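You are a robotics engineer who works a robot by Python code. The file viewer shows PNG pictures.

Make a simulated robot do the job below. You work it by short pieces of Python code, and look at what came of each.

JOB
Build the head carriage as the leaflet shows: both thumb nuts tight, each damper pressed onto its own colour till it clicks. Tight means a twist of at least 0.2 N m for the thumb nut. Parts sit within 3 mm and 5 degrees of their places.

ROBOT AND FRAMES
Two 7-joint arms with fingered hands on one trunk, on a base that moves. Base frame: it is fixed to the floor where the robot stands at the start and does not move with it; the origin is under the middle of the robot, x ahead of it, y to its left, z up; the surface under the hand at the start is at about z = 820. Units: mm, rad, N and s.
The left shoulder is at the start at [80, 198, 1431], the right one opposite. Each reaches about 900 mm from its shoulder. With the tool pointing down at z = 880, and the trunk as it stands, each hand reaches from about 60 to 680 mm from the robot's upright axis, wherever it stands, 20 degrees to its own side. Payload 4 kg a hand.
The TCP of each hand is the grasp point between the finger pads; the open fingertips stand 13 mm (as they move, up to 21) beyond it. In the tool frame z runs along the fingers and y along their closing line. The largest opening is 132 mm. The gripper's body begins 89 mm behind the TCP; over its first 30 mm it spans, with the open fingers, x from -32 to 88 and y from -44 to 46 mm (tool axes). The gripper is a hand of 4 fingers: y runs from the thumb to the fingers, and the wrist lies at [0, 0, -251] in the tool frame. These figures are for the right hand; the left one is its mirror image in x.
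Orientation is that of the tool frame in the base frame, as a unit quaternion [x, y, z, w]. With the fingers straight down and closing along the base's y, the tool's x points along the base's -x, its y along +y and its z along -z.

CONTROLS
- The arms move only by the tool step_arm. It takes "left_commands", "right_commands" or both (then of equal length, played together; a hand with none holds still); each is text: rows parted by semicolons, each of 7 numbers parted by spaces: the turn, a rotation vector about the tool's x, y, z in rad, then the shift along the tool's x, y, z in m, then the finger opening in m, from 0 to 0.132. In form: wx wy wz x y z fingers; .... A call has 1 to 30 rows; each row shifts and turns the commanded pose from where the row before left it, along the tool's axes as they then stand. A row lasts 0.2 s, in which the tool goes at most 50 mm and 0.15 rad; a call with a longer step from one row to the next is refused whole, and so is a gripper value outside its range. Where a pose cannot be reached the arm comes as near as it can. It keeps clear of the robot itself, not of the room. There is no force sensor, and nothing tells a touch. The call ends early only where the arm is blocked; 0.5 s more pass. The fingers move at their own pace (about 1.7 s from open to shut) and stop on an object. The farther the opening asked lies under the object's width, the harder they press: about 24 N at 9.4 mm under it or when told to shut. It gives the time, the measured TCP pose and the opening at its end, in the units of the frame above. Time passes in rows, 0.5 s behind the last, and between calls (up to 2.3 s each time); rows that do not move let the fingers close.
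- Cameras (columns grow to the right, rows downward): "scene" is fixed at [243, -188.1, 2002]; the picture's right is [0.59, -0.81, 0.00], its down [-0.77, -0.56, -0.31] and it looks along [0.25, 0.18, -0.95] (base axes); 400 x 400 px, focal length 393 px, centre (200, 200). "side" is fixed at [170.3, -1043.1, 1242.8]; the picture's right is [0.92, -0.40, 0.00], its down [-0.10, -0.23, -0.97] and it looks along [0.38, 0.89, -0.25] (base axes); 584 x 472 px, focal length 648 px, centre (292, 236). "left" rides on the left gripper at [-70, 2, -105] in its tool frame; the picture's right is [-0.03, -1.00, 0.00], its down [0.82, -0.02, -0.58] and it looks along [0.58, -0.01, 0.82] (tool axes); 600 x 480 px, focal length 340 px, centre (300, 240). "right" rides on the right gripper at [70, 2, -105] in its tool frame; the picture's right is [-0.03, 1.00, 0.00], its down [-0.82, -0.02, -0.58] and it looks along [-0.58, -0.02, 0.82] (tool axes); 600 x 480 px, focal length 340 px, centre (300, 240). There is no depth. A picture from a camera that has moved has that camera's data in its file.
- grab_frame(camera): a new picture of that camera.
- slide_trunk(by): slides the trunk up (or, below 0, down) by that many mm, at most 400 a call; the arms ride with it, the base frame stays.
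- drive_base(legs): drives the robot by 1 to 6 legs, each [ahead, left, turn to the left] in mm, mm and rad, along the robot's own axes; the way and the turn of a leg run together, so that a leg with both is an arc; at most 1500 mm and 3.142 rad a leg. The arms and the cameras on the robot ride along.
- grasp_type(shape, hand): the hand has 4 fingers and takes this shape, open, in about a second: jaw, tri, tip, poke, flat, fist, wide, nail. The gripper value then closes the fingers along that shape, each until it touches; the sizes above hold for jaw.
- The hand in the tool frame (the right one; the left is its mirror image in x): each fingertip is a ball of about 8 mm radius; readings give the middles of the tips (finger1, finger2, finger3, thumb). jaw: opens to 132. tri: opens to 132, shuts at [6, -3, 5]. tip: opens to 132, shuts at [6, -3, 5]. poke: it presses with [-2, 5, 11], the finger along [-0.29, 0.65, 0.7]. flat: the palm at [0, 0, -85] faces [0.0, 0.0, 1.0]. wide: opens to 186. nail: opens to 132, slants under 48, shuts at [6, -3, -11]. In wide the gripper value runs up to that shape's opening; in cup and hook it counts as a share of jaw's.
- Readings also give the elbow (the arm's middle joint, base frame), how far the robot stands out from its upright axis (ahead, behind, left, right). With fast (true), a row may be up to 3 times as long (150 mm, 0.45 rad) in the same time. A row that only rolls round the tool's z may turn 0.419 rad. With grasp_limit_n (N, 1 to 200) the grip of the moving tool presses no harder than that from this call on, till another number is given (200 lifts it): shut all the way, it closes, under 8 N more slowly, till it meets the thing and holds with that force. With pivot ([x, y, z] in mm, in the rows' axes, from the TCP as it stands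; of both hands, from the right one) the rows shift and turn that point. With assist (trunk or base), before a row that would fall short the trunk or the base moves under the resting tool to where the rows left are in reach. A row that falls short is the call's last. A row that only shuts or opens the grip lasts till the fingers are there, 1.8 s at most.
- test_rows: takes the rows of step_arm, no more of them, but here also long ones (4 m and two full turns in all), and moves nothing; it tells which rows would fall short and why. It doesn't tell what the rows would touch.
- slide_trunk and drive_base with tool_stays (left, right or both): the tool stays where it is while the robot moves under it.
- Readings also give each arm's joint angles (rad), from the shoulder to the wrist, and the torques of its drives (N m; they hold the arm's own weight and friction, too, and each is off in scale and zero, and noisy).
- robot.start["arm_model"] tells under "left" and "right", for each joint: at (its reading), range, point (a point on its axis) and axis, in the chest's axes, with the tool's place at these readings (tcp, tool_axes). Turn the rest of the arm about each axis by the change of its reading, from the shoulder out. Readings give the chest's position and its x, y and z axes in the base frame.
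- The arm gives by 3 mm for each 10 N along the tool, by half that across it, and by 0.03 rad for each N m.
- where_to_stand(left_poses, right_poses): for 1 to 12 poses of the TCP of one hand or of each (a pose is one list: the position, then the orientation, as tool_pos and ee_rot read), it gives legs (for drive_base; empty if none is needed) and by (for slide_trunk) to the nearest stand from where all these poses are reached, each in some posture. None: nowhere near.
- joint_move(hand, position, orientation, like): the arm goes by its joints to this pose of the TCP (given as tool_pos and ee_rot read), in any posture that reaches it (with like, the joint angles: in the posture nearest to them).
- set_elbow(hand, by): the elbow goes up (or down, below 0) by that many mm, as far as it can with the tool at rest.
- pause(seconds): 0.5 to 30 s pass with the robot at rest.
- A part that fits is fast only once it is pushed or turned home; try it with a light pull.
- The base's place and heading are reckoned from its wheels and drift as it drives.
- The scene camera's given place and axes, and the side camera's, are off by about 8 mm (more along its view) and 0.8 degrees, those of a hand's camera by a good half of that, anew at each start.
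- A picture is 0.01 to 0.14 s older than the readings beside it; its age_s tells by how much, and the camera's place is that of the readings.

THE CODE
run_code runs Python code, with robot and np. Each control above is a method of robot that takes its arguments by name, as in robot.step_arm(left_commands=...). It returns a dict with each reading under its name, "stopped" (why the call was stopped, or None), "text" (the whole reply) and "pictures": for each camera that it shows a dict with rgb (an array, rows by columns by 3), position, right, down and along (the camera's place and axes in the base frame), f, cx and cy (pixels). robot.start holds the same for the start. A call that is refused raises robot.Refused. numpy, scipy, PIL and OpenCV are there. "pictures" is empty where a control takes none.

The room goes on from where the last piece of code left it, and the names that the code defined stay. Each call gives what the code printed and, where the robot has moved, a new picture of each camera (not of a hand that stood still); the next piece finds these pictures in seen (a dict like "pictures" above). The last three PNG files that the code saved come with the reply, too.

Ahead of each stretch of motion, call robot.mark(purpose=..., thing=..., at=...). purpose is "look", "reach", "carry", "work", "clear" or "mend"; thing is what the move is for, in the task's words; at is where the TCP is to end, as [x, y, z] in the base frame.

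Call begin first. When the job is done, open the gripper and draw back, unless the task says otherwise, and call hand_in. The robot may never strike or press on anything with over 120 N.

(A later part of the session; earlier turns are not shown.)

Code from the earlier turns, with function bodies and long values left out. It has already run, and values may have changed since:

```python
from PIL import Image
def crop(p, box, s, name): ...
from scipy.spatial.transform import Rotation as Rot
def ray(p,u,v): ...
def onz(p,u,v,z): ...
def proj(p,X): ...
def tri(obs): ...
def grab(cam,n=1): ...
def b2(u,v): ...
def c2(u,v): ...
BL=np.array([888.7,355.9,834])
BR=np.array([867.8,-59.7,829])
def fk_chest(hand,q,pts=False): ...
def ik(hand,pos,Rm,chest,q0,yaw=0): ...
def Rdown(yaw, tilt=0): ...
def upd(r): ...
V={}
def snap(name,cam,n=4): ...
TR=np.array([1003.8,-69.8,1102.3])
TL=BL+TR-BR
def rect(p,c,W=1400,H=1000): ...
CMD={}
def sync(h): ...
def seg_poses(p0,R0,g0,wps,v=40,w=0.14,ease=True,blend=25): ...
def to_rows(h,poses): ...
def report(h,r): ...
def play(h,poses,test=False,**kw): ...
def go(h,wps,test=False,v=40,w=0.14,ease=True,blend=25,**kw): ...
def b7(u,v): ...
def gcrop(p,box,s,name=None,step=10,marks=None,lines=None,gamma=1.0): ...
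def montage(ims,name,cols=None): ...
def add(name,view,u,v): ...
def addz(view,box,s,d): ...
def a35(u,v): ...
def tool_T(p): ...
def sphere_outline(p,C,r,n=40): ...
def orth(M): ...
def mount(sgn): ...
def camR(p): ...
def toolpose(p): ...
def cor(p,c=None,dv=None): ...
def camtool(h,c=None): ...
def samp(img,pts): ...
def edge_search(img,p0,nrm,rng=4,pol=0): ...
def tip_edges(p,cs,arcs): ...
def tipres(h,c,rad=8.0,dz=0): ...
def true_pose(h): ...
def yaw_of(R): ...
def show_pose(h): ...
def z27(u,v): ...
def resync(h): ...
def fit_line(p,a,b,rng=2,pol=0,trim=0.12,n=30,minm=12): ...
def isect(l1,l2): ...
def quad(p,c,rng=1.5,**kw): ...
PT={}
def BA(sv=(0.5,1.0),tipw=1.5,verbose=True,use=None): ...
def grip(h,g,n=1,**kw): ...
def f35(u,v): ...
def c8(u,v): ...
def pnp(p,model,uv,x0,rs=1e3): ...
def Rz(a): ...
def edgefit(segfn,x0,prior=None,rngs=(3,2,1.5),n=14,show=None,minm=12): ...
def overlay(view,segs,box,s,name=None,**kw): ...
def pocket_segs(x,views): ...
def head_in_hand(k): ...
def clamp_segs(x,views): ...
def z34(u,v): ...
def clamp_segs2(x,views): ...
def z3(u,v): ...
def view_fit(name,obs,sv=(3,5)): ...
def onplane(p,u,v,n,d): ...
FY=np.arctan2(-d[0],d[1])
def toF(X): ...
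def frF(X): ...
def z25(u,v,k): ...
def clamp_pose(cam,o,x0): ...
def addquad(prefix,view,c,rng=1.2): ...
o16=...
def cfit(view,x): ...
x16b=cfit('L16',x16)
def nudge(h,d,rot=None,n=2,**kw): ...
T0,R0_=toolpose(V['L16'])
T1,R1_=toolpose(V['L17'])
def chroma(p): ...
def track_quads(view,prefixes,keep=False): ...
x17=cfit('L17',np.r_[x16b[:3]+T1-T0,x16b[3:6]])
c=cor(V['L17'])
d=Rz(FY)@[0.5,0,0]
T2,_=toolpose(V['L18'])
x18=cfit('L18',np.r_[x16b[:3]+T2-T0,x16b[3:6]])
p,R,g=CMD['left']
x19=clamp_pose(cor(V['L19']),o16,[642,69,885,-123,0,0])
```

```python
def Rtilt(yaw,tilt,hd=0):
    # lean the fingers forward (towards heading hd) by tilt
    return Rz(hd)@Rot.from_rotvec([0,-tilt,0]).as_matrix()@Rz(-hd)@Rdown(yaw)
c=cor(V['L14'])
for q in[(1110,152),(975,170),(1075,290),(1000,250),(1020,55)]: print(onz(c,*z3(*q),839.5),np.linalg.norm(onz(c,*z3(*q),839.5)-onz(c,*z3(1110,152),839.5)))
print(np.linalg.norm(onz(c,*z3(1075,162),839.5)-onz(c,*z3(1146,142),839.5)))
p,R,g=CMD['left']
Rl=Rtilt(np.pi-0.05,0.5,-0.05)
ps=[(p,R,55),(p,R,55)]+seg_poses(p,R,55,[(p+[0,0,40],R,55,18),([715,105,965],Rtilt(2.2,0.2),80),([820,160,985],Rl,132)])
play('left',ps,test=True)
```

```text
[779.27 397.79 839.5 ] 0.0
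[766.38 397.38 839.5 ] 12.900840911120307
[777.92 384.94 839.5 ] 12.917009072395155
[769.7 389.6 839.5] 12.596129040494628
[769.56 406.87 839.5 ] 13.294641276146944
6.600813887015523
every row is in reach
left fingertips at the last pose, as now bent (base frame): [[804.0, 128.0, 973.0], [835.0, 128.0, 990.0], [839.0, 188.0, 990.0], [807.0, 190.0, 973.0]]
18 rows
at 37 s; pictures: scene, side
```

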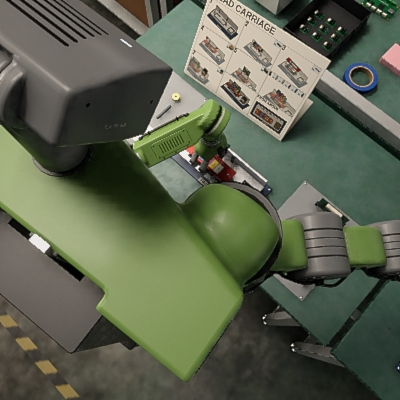

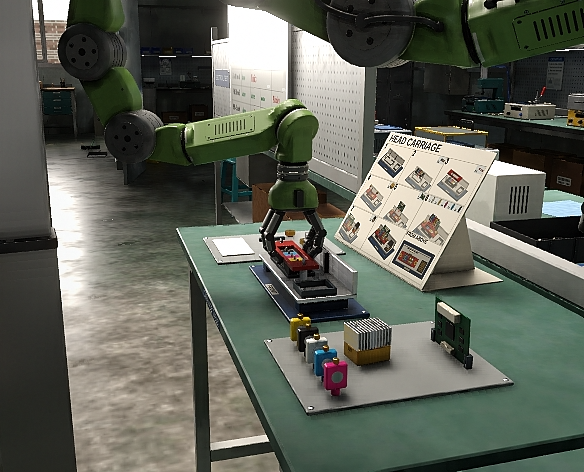

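```python
p,R,g=CMD['left']
robot.mark(purpose='clear',thing='clamp frame',at=[float(p[0]),float(p[1]),float(p[2]+42)])
play('left',[(p,R,55),(p,R,55)]+seg_poses(p,R,55,[(p+[0,0,42],R,55,18)]))
snap('L20','left',3)
robot.mark(purpose='look',thing='leaflet',at=[820,160,985])
go('left',[([715,105,965],Rtilt(2.2,0.2),85),([820,160,985],Rl,132)])
snap('L21','left',12)
c=cor(V['L21'])
Image.fromarray(np.rot90(V['L21']['rgb'],2)).resize((1500,1200),Image.BICUBIC).save('a.png')
Image.fromarray(rect(c,[TL+[-7,-7,-5],TR+[-7,-7,-5],BR+[-7,-7,-5],BL+[-7,-7,-5]],1600,1150)).save('b.png')
gcrop(V['L20'],(100,0,500,400),2.5,'c.png',step=20)
```

```text
left t 39.5 pos [646.2  69.3 926.5] err [0.16 0.48 0.3 ] roterr(mrad) [ 2.8 -6.8 -4.6] grip 55.0 stopped None
   q [-0.515, -0.279, 0.585, 1.576, 2.232, 2.395, -0.518] tau [0.07, 8.04, 9.54, 6.75, -0.11, 0.04, 0.05] chest z 1430.4
left t 42.8 pos [818.6 160.4 985.1] err [-1.4  0.4  0.1] roterr(mrad) [-0.5 -9.8 -5.8] grip 130.8 stopped None
   q [-0.199, -0.068, 0.309, 1.773, 2.498, 1.824, 1.129] tau [-0.69, 9.95, 9.8, 7.0, -0.12, -0.36, 0.05] chest z 1430.4
at 43 s; pictures: scene, left, side, a.png, b.png, c.png
```

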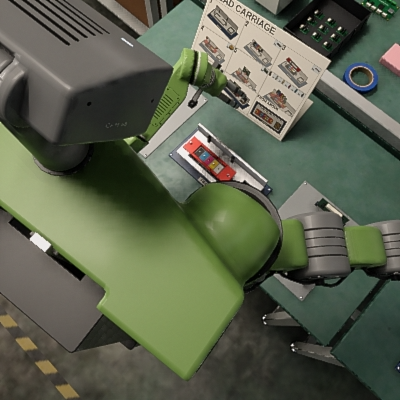

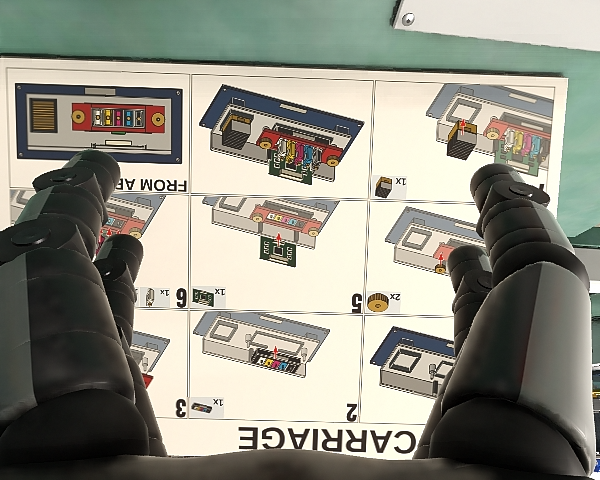

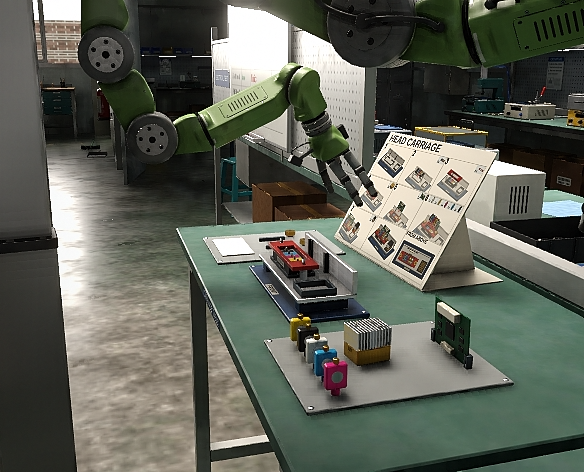

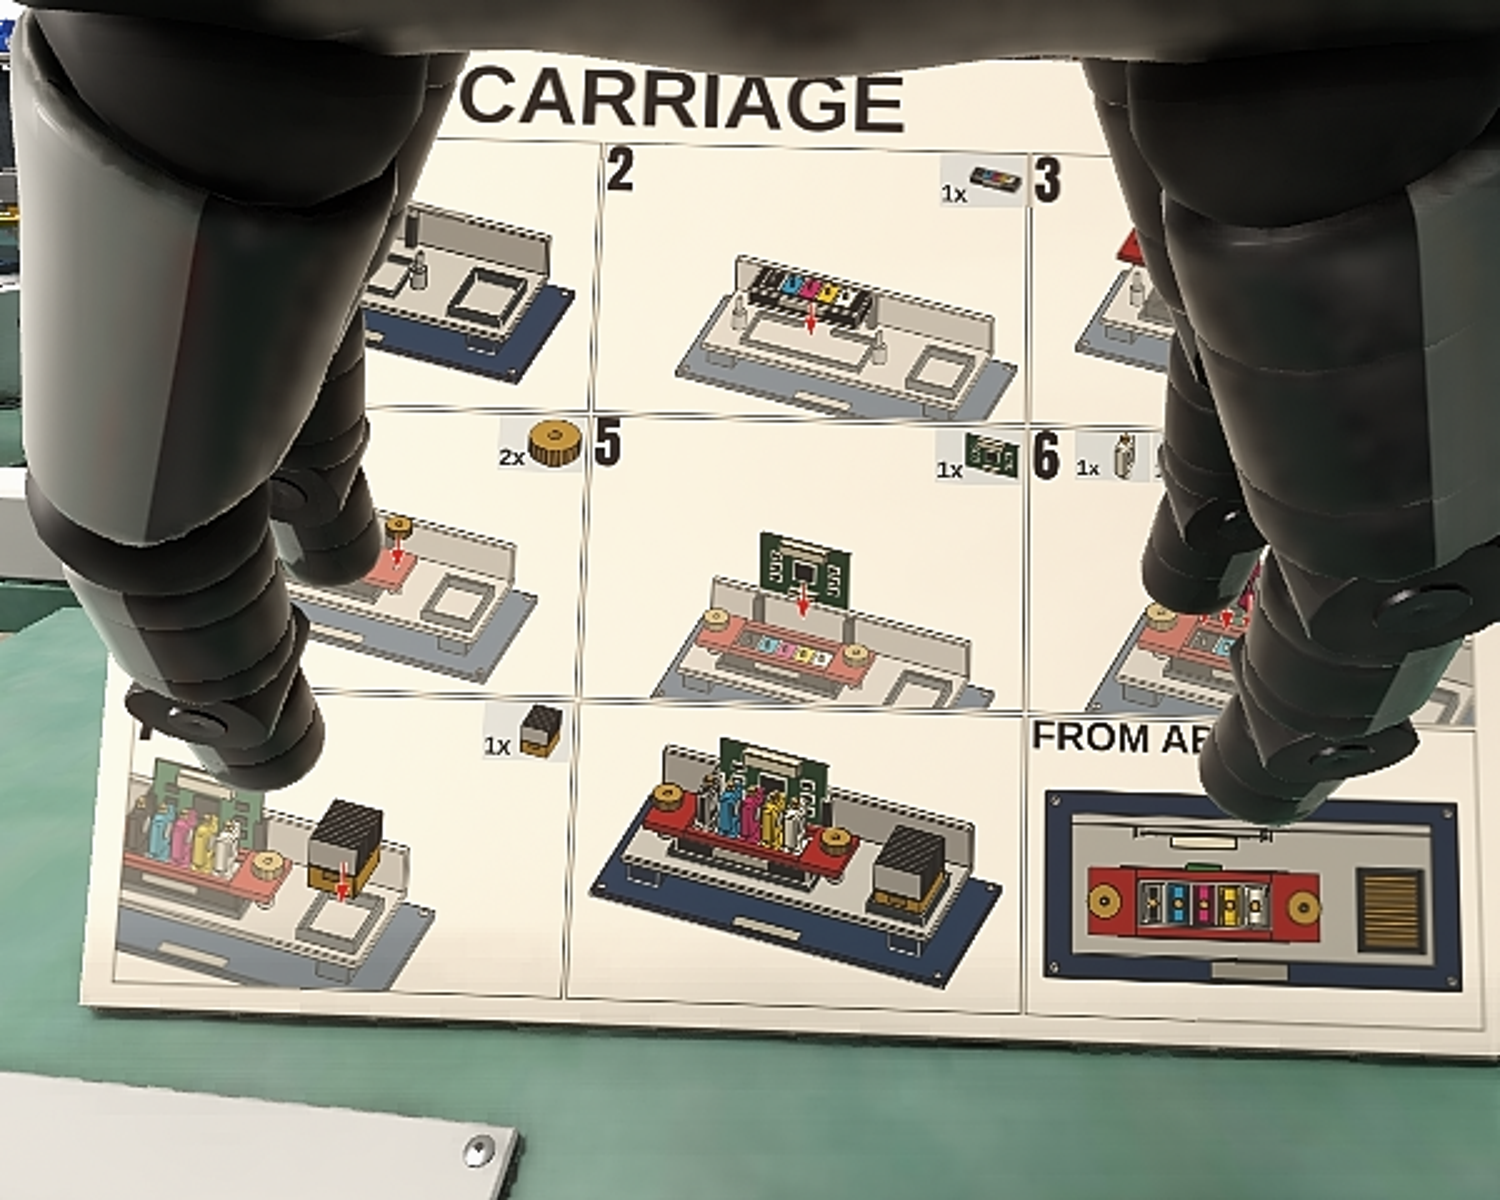

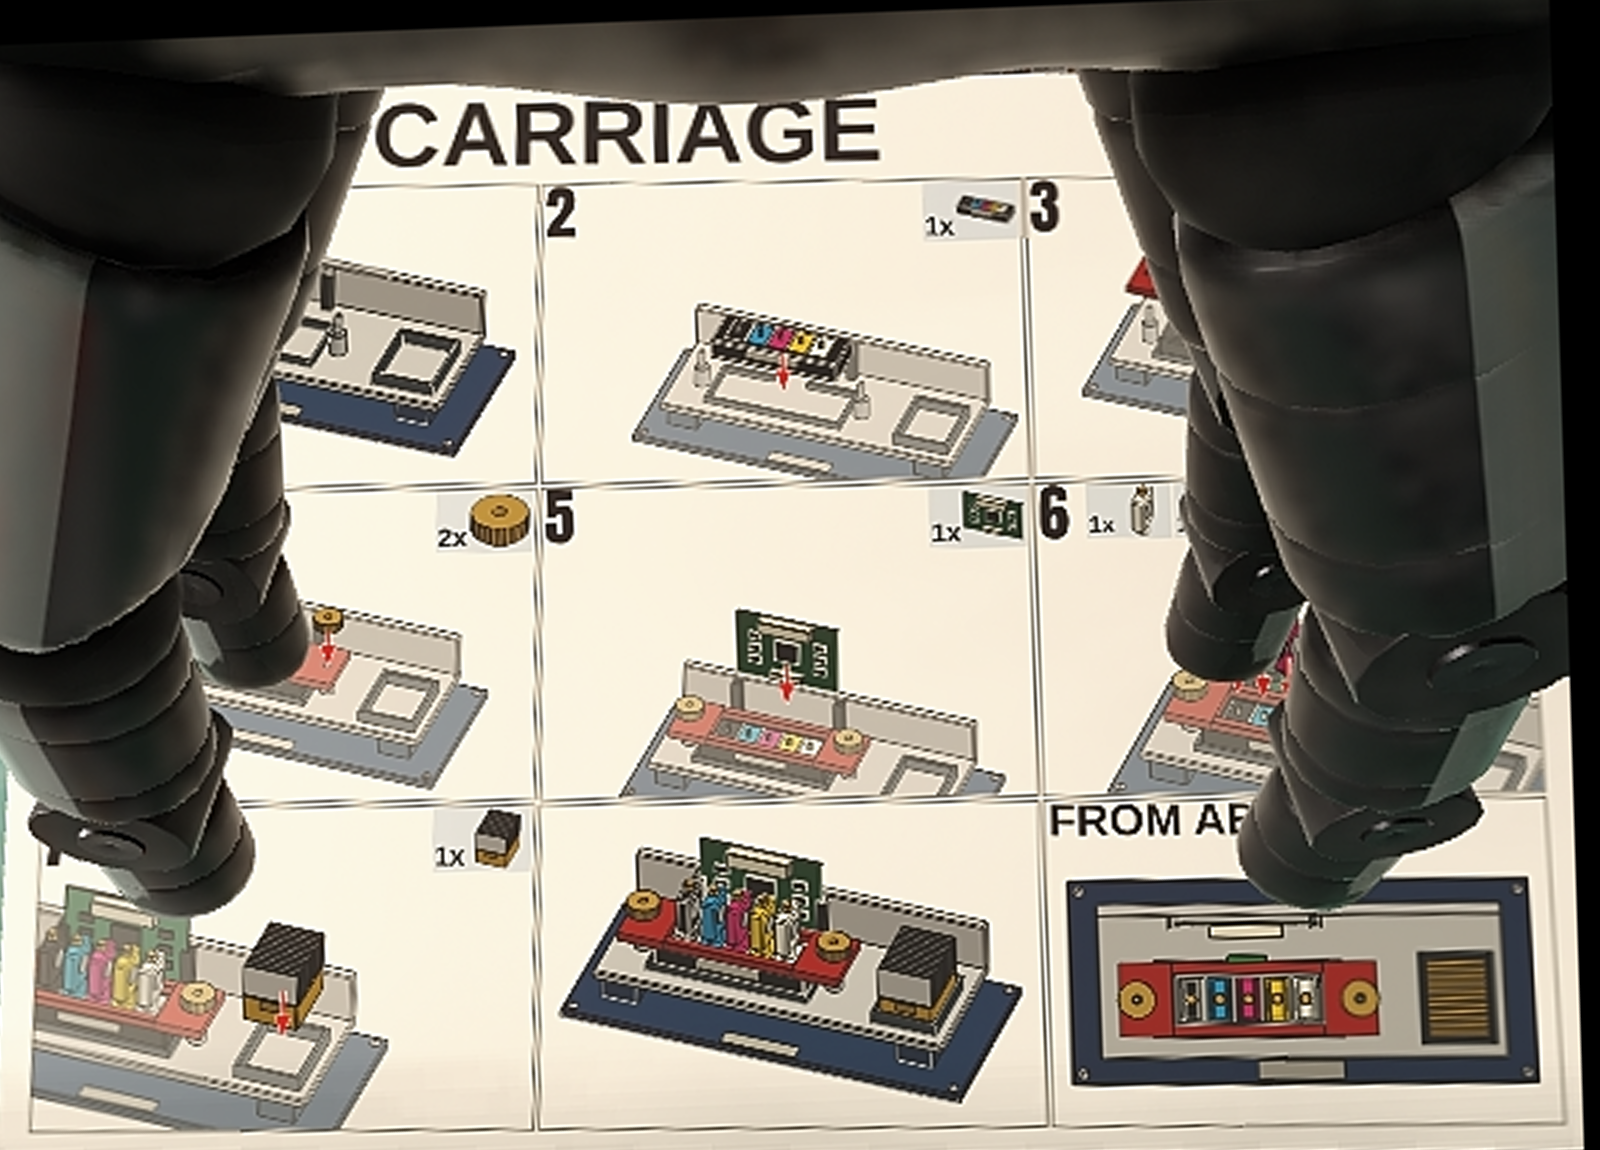

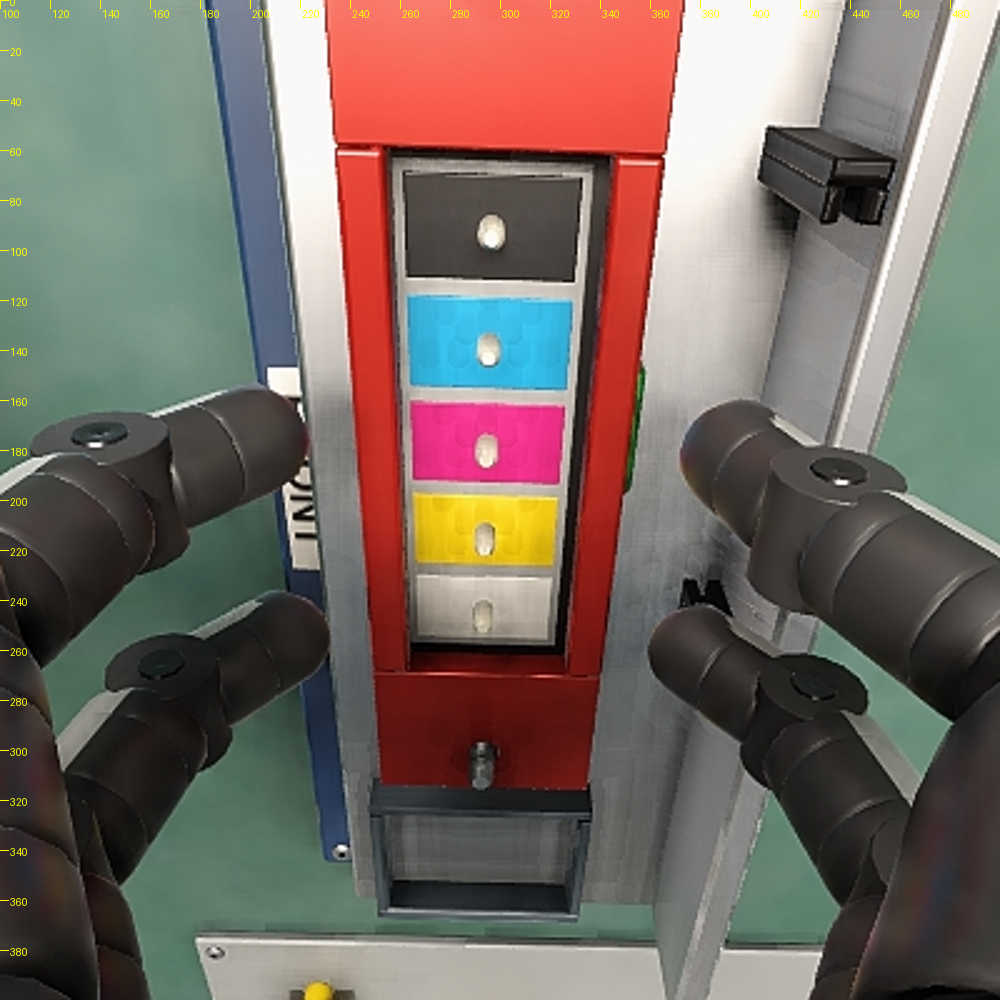

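```python
im=Image.fromarray(np.rot90(V['L21']['rgb'],2).copy())
def cr(b,s): 
    i=im.crop(b);return i.resize((i.width*s,i.height*s),Image.LANCZOS)
montage([cr((230,285,410,400),8),cr((410,305,590,405),8)],'a.png',1)
montage([cr((45,295,180,400),6),cr((260,200,395,290),6),cr((185,275,235,310),12),cr((420,165,470,200),12)],'b.png',2)
robot.mark(purpose='reach',thing='thumb nut',at=[780,308,840])
r=upd(robot.grasp_type(shape='tri',hand='left'));print(r['text'])
```

```text
clock: 43.7
left_tool_pos: [818.8, 160.1, 985.3]
left_ee_rot: [0.968, -0.026, 0.25, 0.006]
left_gripper_width: 131.5
left_shape: tri
left_fingertips: [[-17.8, 74.3, 5.1], [17.7, 73.8, 6.1], [17.7, -74.1, 5.5], [-18.0, -73.6, 5.4]]
left_joint angles: [-0.199, -0.066, 0.309, 1.772, 2.494, 1.827, 1.129]
left_joint torques: [-0.09, 9.53, 9.34, 7.32, -0.08, -0.46, 0.06]
left_elbow: [409.5, 226.2, 1106.1]
right_tool_pos: [744.9, -628.8, 1083.1]
right_ee_rot: [0.002, 1.0, 0.001, -0.001]
right_gripper_width: 131.8
right_shape: jaw
right_fingertips: [[18.3, 74.3, 5.4], [-17.9, 73.9, 5.4], [-17.1, -73.6, 5.6], [17.9, -74.0, 5.6]]
right_joint angles: [0.867, 1.161, -0.213, 0.88, 2.297, 2.307, -0.143]
right_joint torques: [-0.66, 25.17, 20.15, 6.86, 0.02, 0.09, -0.14]
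right_elbow: [546.4, -394.2, 1293.8]
trunk travel left (down, up): [-840.0, 0.0]
robot x, y, heading: [261.2, 44.3, -0.003]
stands out: [586.0, 275.0, 275.0, 752.0]
chest position: [269.0, 39.9, 1430.4]
chest axes: [[1.0, -0.0025, -0.0023], [0.0025, 1.0, 0.0017], [0.0023, -0.0017, 1.0]]
at 44 s; pictures: scene, side, a.png, b.png
```

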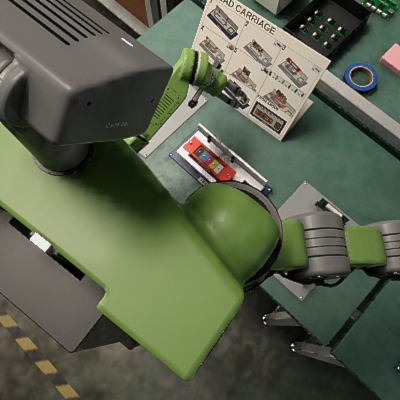

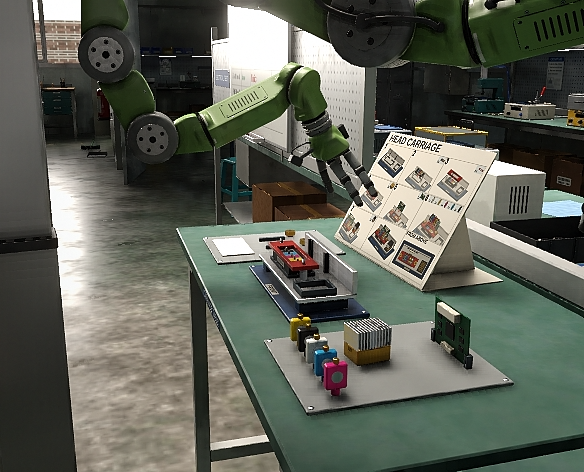

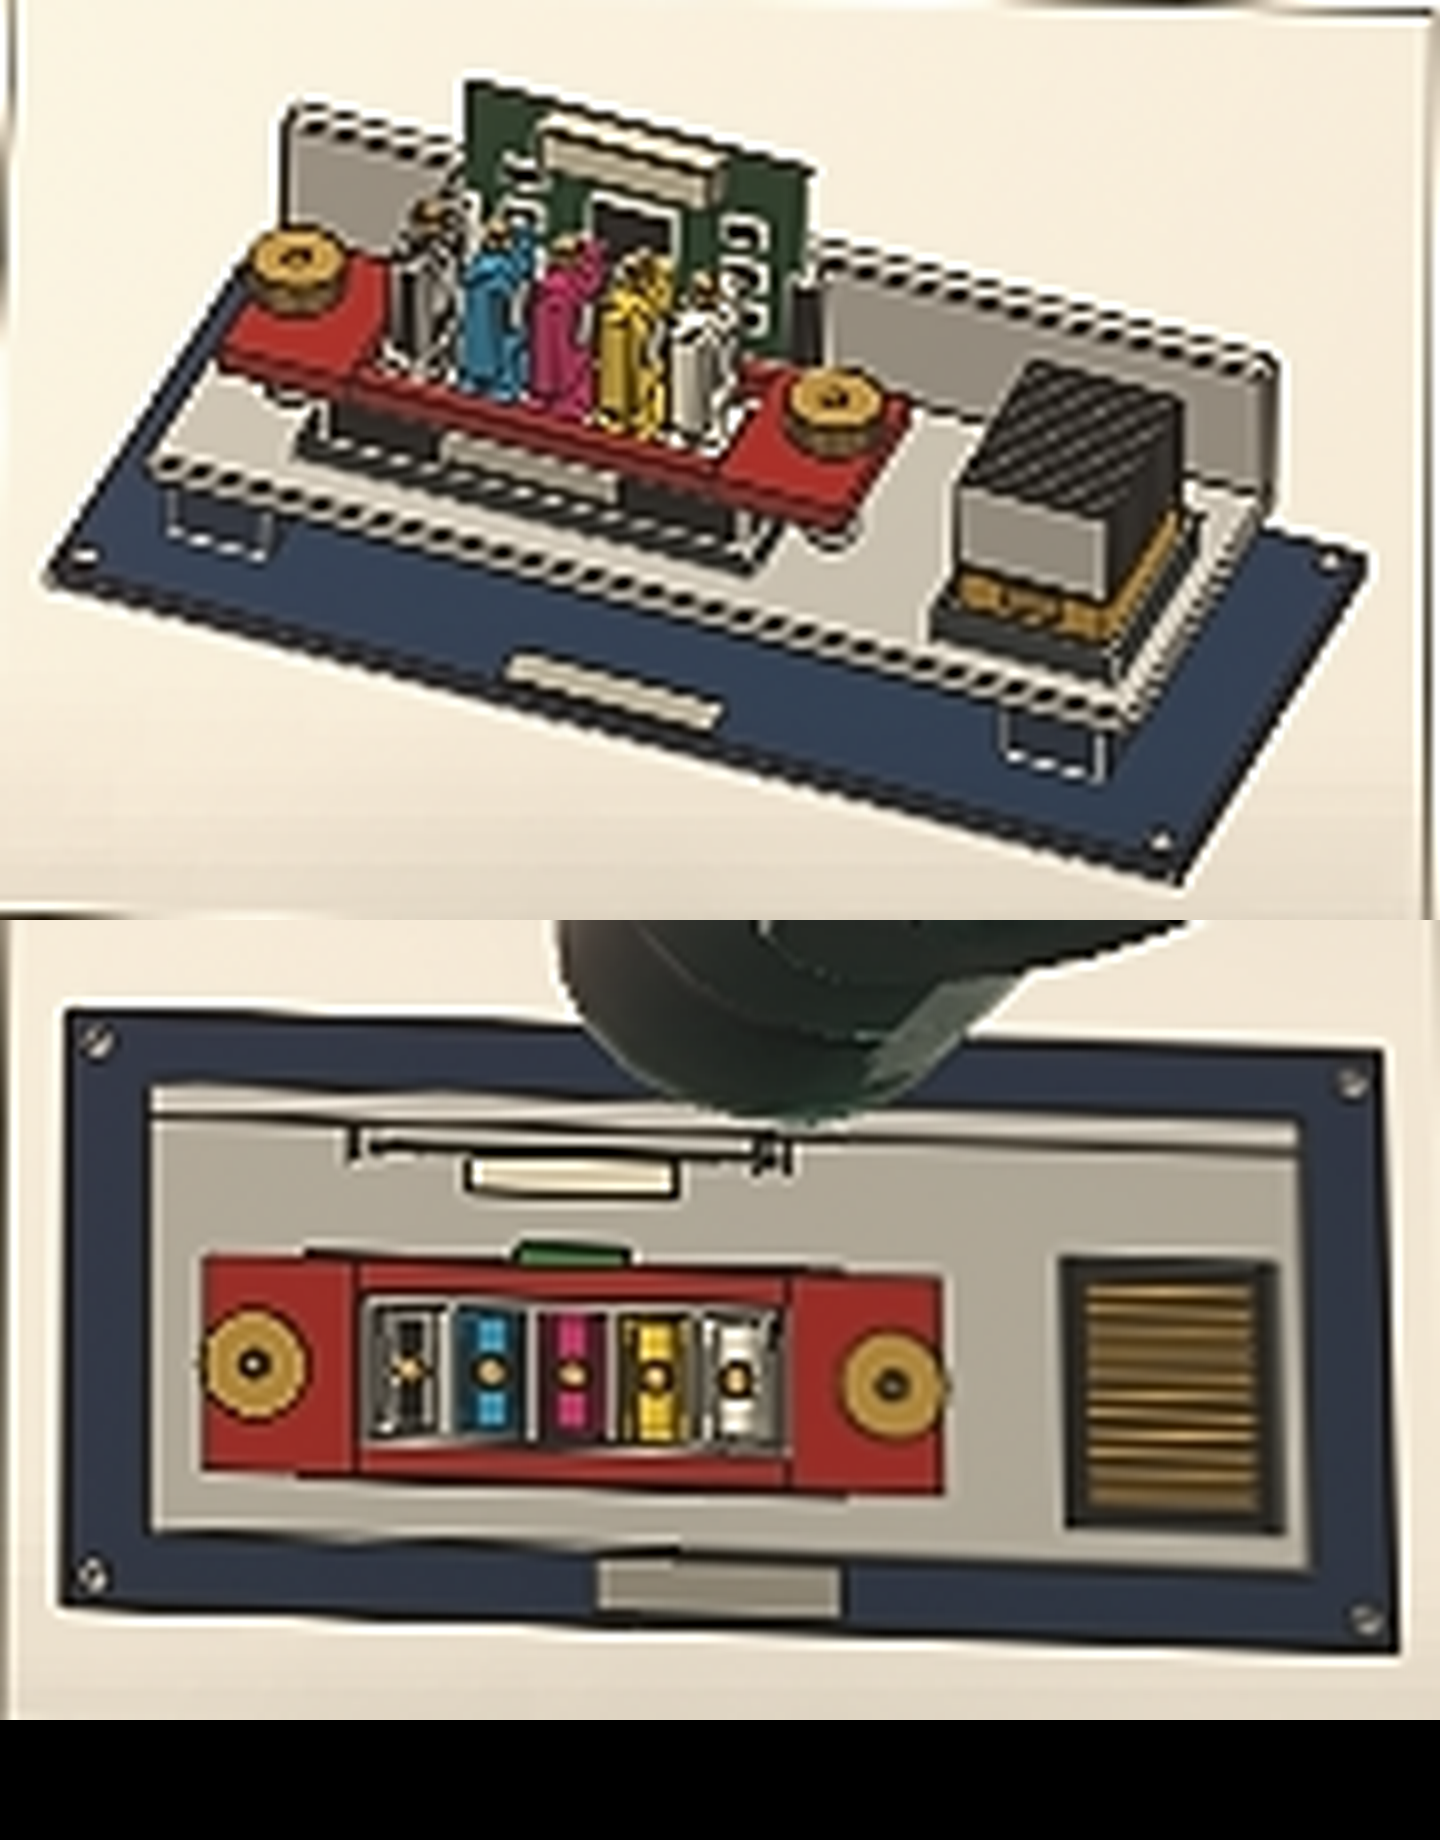

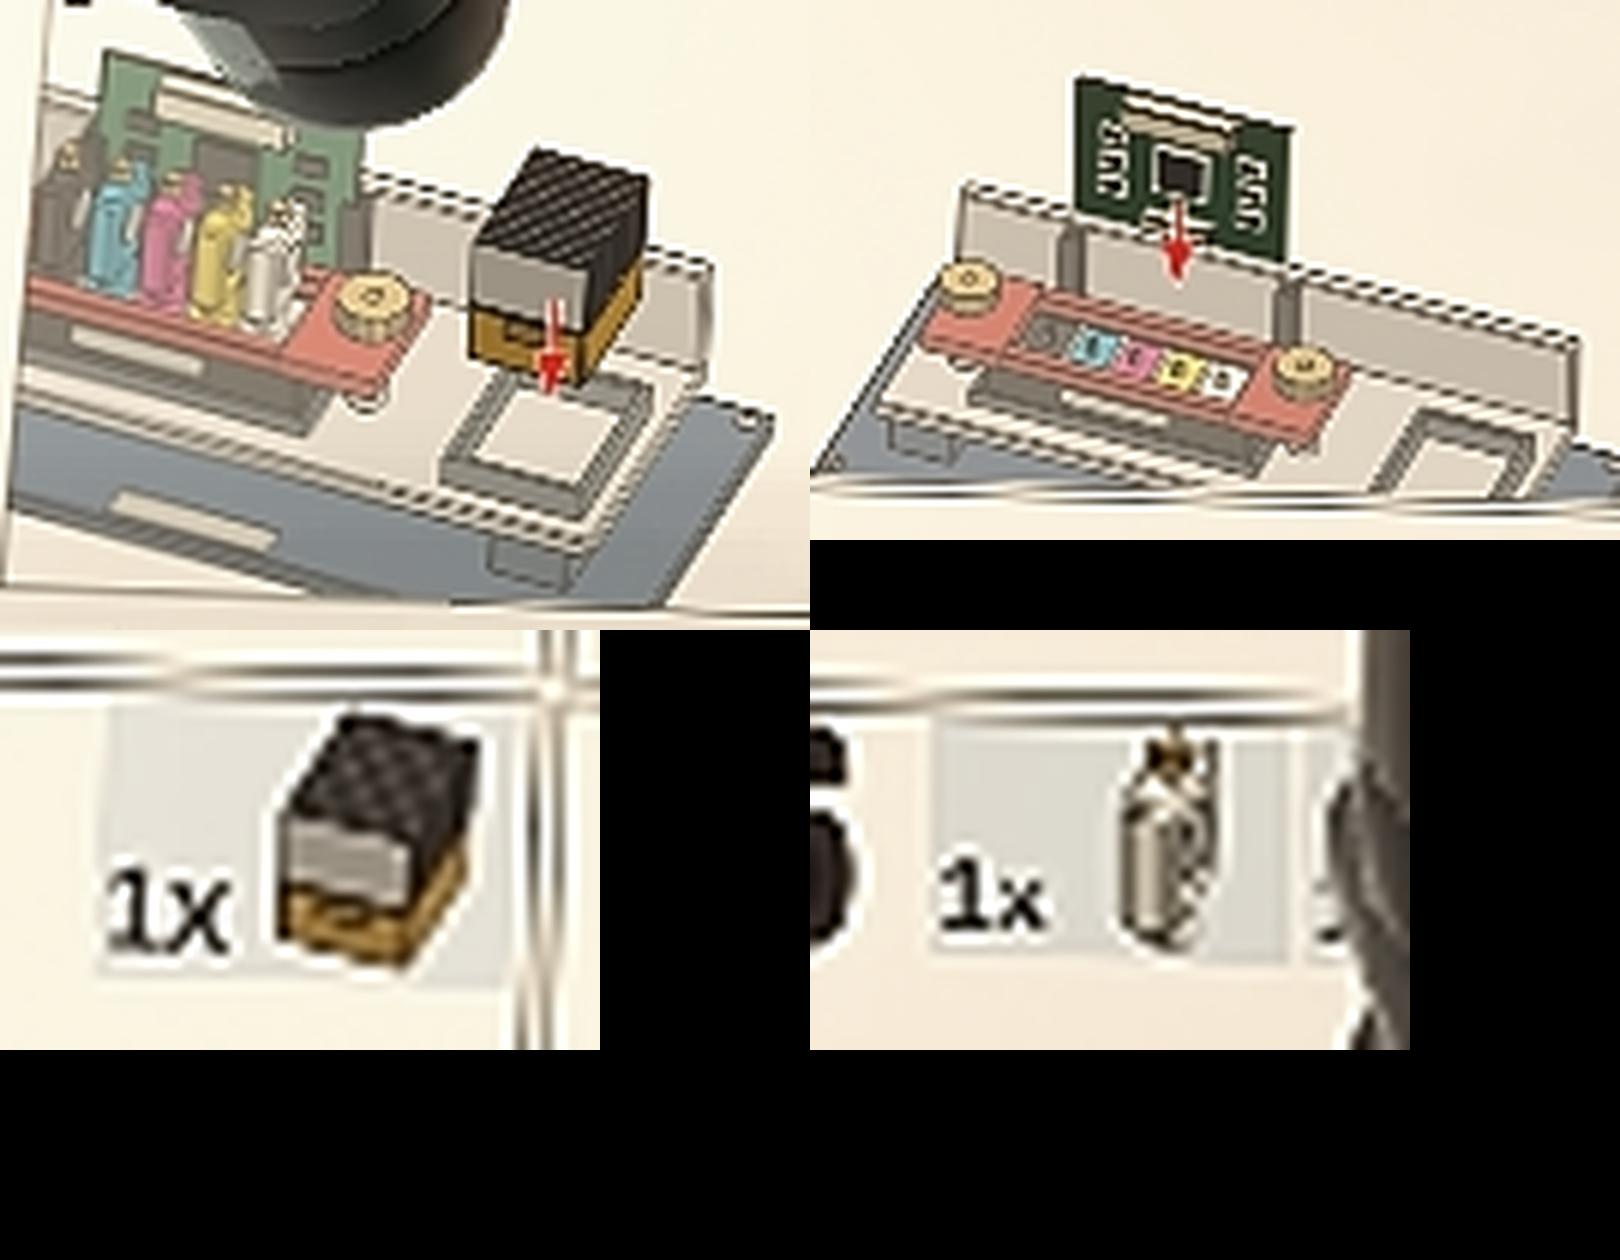

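```python
resync('left')
YN=4.5
wp=[([790,250,940],Rtilt(3.9,0.2),70),([780,308,885],Rdown(YN),40)]
go('left',wp,test=True)
r=go('left',wp)
show_pose('left');print(r['left_fingertips']);print([l for l in r['text'].split('\n') if 'allow' in l])
snap('L22','left',5)
gcrop(V['L22'],(100,0,500,400),3,'a.png',step=20)
gcrop(snap('D4','side',4),(240,150,360,270),8,'b.png')
```

```text
every row is in reach
left fingertips at the last pose, as now bent (base frame): [[848.0, 275.0, 879.0], [855.0, 310.0, 878.0], [711.0, 341.0, 879.0], [703.0, 306.0, 879.0]]
13 rows
left t 46.8 pos [778.3 307.7 882.8] err [-1.7 -0.3 -2.2] roterr(mrad) [-2.5  3.1  2.6] grip 37.5 stopped None
   q [0.166, 0.208, 0.169, 1.353, 2.398, 2.152, 2.019] tau [-0.33, 13.09, 9.83, 6.67, 0.02, -0.09, 0.05] chest z 1430.1
left true [777.68 307.9  883.79] err [-2.32 -0.1  -1.21] rot err mrad [-2.2   4.64 -0.23] yaw -1.7834
[[-19.0, 26.1, 4.3], [18.5, 25.0, 4.7], [17.3, -24.8, 5.0], [-18.5, -26.1, 5.3]]
["left joints allow a turn about the tool's z of: [5.061, -0.873]"]
at 47 s; pictures: scene, left, side, a.png, b.png
```

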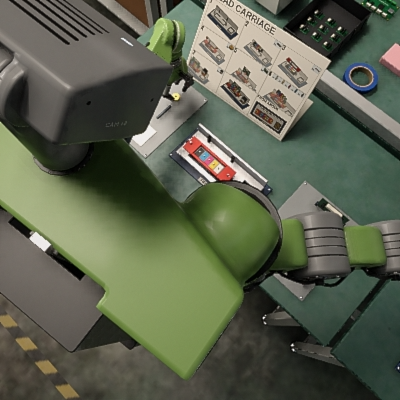

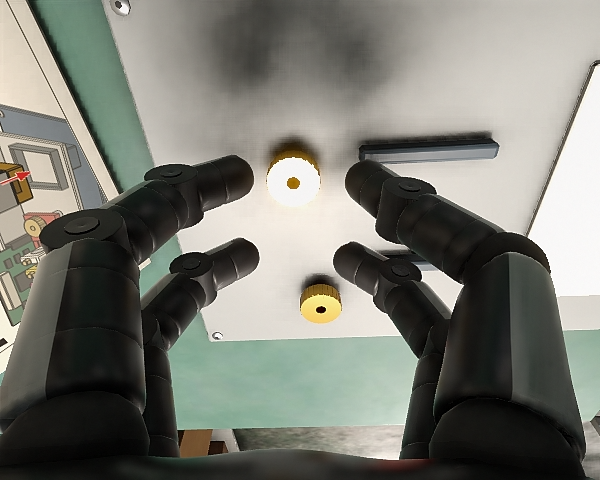

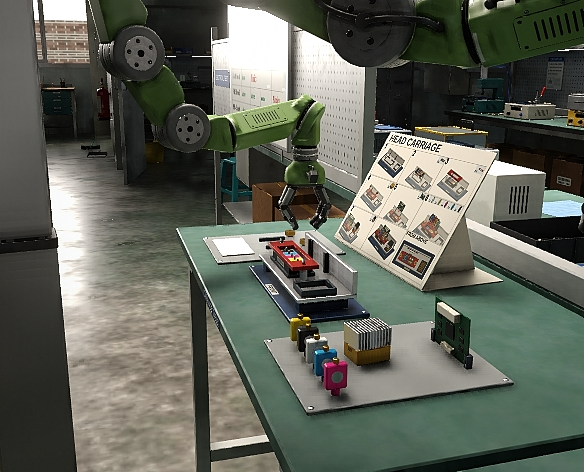

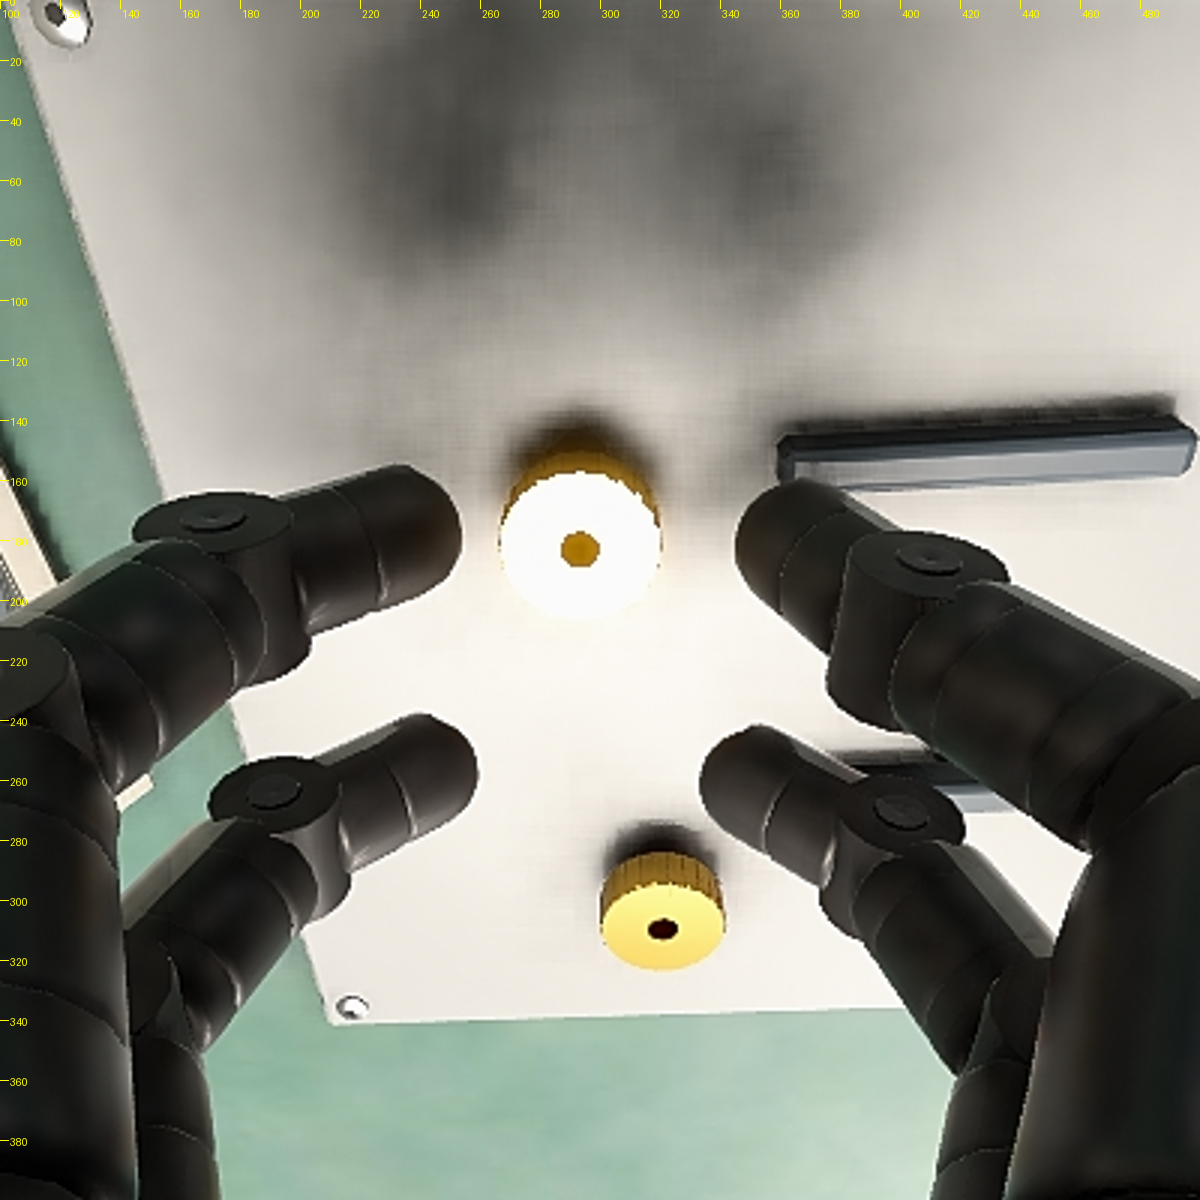

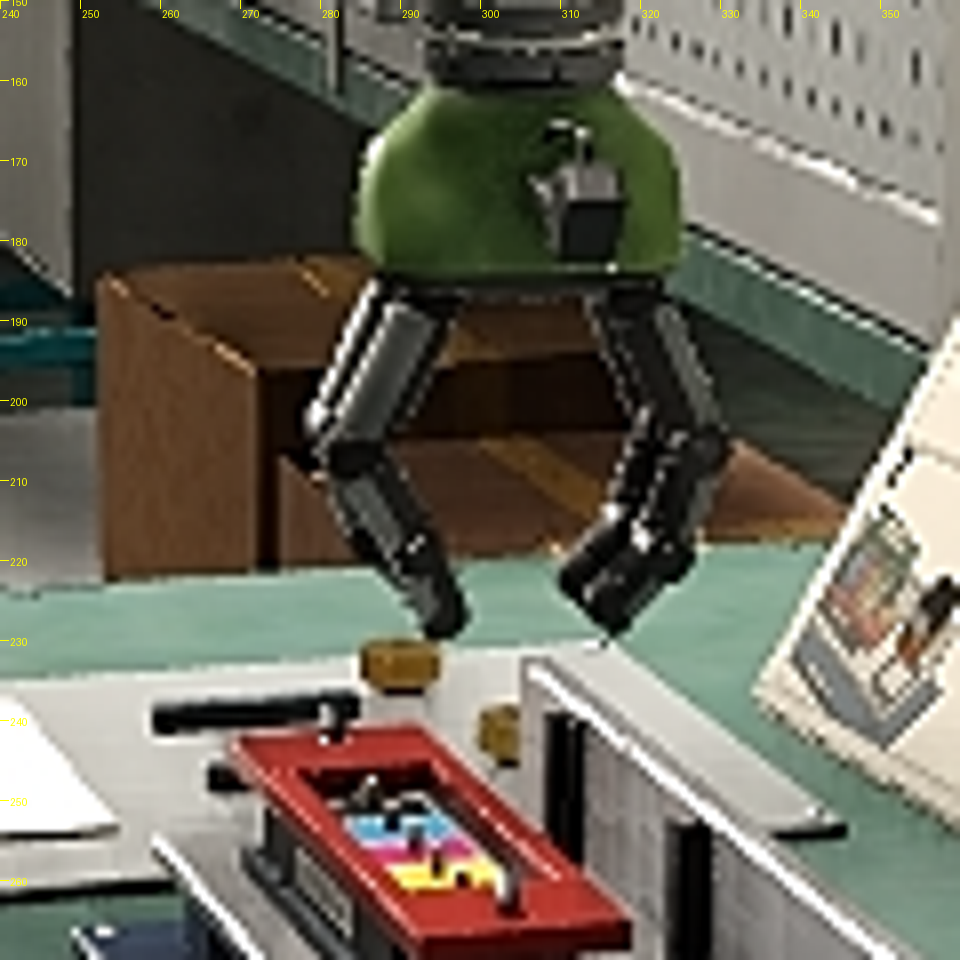

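```python
add('nut2','L22',*z3(580,549));add('nut1','L22',*z3(663,929));add('trL_screwBL','L22',*z3(352,1007));add('trL_screwBL','S0',*b7(477,69));add('trL_screwBR','L22',120.5,6);add('trL_screwBR','S0',*b7(771,316))
add('trL_screwBR','L21',600-479/2.5,480-1151/2.5)
track_quads('L20',['h3_cy','h3_mg','h3_ye'],True);track_quads('L19',['h3_cy','h3_mg','h3_ye'],True)
add('studR','L20',100+482/2.5,780/2.5);add('studR','L19',*z3(570,1115))
# fingertip outlines against the bright tray
tp=np.array([[-18,25.6,5],[18,25.0,5],[18,-24.8,5],[-18,-26.1,5]])
BA(sv=(0.6,1.3))
for k in ['studL','studR','shL','shR','nut1','nut2','trL_screwBR','trL_screwBL']: print(k,PT[k],toF(PT[k]))
c=cor(V['L22'])
def circ(C,r,n=40):
    t=np.linspace(0,2*np.pi,n);return np.array(C)+np.c_[r*np.cos(t),r*np.sin(t),0*t]
Ls=[proj(c,circ(PT[k]-[0,0,dz],13)) for k in('nut1','nut2') for dz in(0,10)]
montage([gcrop(V['L22'],(250,130,340,220),8,lines=Ls),gcrop(V['L22'],(275,255,365,345),8,lines=Ls)],'a.png')
```

```text
L20 dv [-0.21 -0.13  0.55 -0.16  0.18 -0.06] res [ 0.1 -0.2  0.3  0.1 -0.2  0.2 -0.   0.2  0.3 -0.3  0.   0.4  0.2  0.1 -0.3 -0.1 -0.1 -0.3 -0.4 -0.   0.1  0.2 -0.2 -0.2]
L19 dv [ 0.47  0.82  0.12  0.36 -0.08  0.27] res [ 0.2 -0.1  0.1 -0.  -0.   0.1 -0.5  0.3  0.4 -0.2 -0.1  0.3  0.2 -0.1 -0.3 -0.  -0.  -0.1 -0.3 -0.3  0.   0.3  0.1 -0.3]
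left [  2.01   0.74  -4.42   4.12  -4.93 -10.94] +- [0.34 0.53 0.68 1.72 1.77 1.27]
right [ 0.88  0.78  1.12  2.38  0.06 -4.55] +- [0.78 0.79 0.75 4.84 4.51 2.25]
scene [ 5.21  7.57 -0.41 -3.47 -2.82 -1.42] +- [5.37 5.86 3.67 4.55 4.19 2.18]
side [ -2.65  -0.94 -12.26  -7.35  -1.84  -1.87] +- [2.61 3.23 4.95 2.3  1.85 4.35]
tip [ 8.3  -0.21] cost 70.15040351855588
L0 22 rms 0.24 [-0.61  0.51 -0.19  0.75  0.42  0.2 ] []
L1 17 rms 0.19 [ 0.21 -0.    0.31 -0.28  0.21  0.42] []
S0 14 rms 0.19 None []
L10 13 rms 0.33 [-0.27  0.14  0.37 -0.1   0.17 -0.08] []
L11 10 rms 0.22 [ 0.62  0.03 -0.88  0.52 -0.88  0.  ] []
L2 13 rms 0.10 [-0.03 -0.53  1.02 -0.3   0.11  0.29] []
L9 20 rms 0.28 [-0.21  0.08 -0.09  1.15  0.09  0.46] [('h3_yeFR', [-0.4, -1.1])]
L3 12 rms 0.08 [ 0.7   0.25 -0.29  0.24 -0.45 -0.68] []
L5 3 rms 0.22 [ 0.18 -0.33 -1.07 -0.37 -0.23 -0.59] []
D0 11 rms 0.15 None []
L16 17 rms 0.19 [ 0.26  0.21  0.23  0.09 -0.07  0.05] []
L14 2 rms 0.03 [-0.02  0.22 -0.2   0.3  -0.09 -0.02] []
L6 3 rms 0.08 [-0.13  0.01 -0.01  0.03  0.11  0.14] []
L20 13 rms 0.13 [-0.07 -0.4   0.42 -0.39  0.04 -0.26] []
L19 13 rms 0.20 [ 0.59  0.74  0.32 -0.26 -0.12  0.6 ] []
L15 2 rms 0.06 [-0.7  -0.24 -0.11 -0.05  0.32 -0.37] []
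L22 4 rms 0.09 [ 0.18 -0.3   0.04 -0.37 -0.18  0.29] []
L17 12 rms 0.15 [ 0.03 -0.43  0.21 -0.24 -0.09 -0.33] []
L21 1 rms 0.11 [-0.75  0.25 -0.3   0.17  0.85  0.32] []
studL [652.66 146.89 895.93] [  0.21  77.99 895.93]
studR [633.87  -7.91 896.44] [  0.45 -77.94 896.44]
shL [652.75 146.76 877.34] [  0.32  77.88 877.34]
shR [633.64  -8.08 877.35] [  0.24 -78.14 877.35]
nut1 [779.58 397.84 839.97] [ 95.55 342.56 839.97]
nut2 [780.37 308.04 840.02] [107.3  253.53 840.02]
trL_screwBR [836.11 225.13 825.94] [172.74 178.04 825.94]
trL_screwBL [862.37 428.47 824.19] [173.98 383.07 824.19]
at 47 s; pictures: a.png
```

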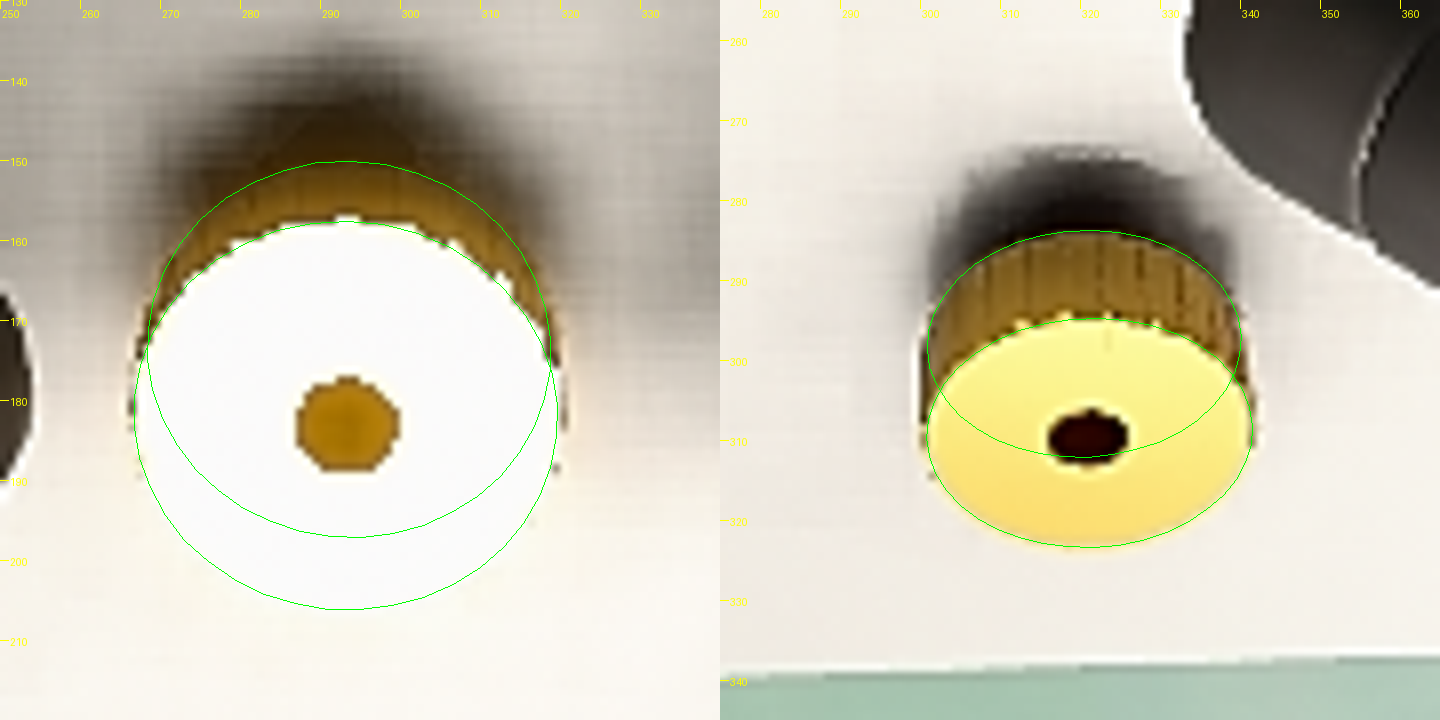

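```python
def resync(h,view=None):
    T,R=true_pose(h)
    if view is not None and 'dv' in V[view]:
        dv=V[view]['dv'];dR=Rot.from_rotvec(dv[3:]/1000).as_matrix();o=np.array(V[view]['position'])
        T=o+dv[:3]+dR@(T-o);R=dR@R
    CMD[h][0]=T;CMD[h][1]=R
resync('left','L22')
g=np.array([780.4,308.0,841.2]);R=Rdown(YN)
ps=seg_poses(*CMD['left'],[(g+[0,0,16],R,22,16),(g,R,22,8)])
r=play('left',ps+[(g,R,22),(g,R,0)],grasp_limit_n=200)
show_pose('left');print(r['left_fingertips'])
snap('L23','left',4)
gcrop(V['L23'],(180,120,420,340),5,'a.png',step=20,gamma=0.7)
```

```text
left t 49.6 pos [781.2 308.5 842.6] err [0.8 0.5 1.4] roterr(mrad) [-4.7 -3.8 -1.4] grip 0.0 stopped None
   q [0.168, 0.251, 0.086, 1.264, 2.515, 1.944, 2.131] tau [-0.01, 13.34, 9.76, 6.91, 0.06, -0.04, 0.09] chest z 1430.1
left true [781.13 309.78 842.16] err [0.73 1.78 0.96] rot err mrad [-1.32 -4.09 -0.65] yaw -1.7838
[[-18.2, 3.1, 2.5], [17.7, 2.9, 4.0], [18.0, -2.6, 4.6], [-19.9, -2.1, 3.8]]
at 50 s; pictures: scene, left, side, a.png
```

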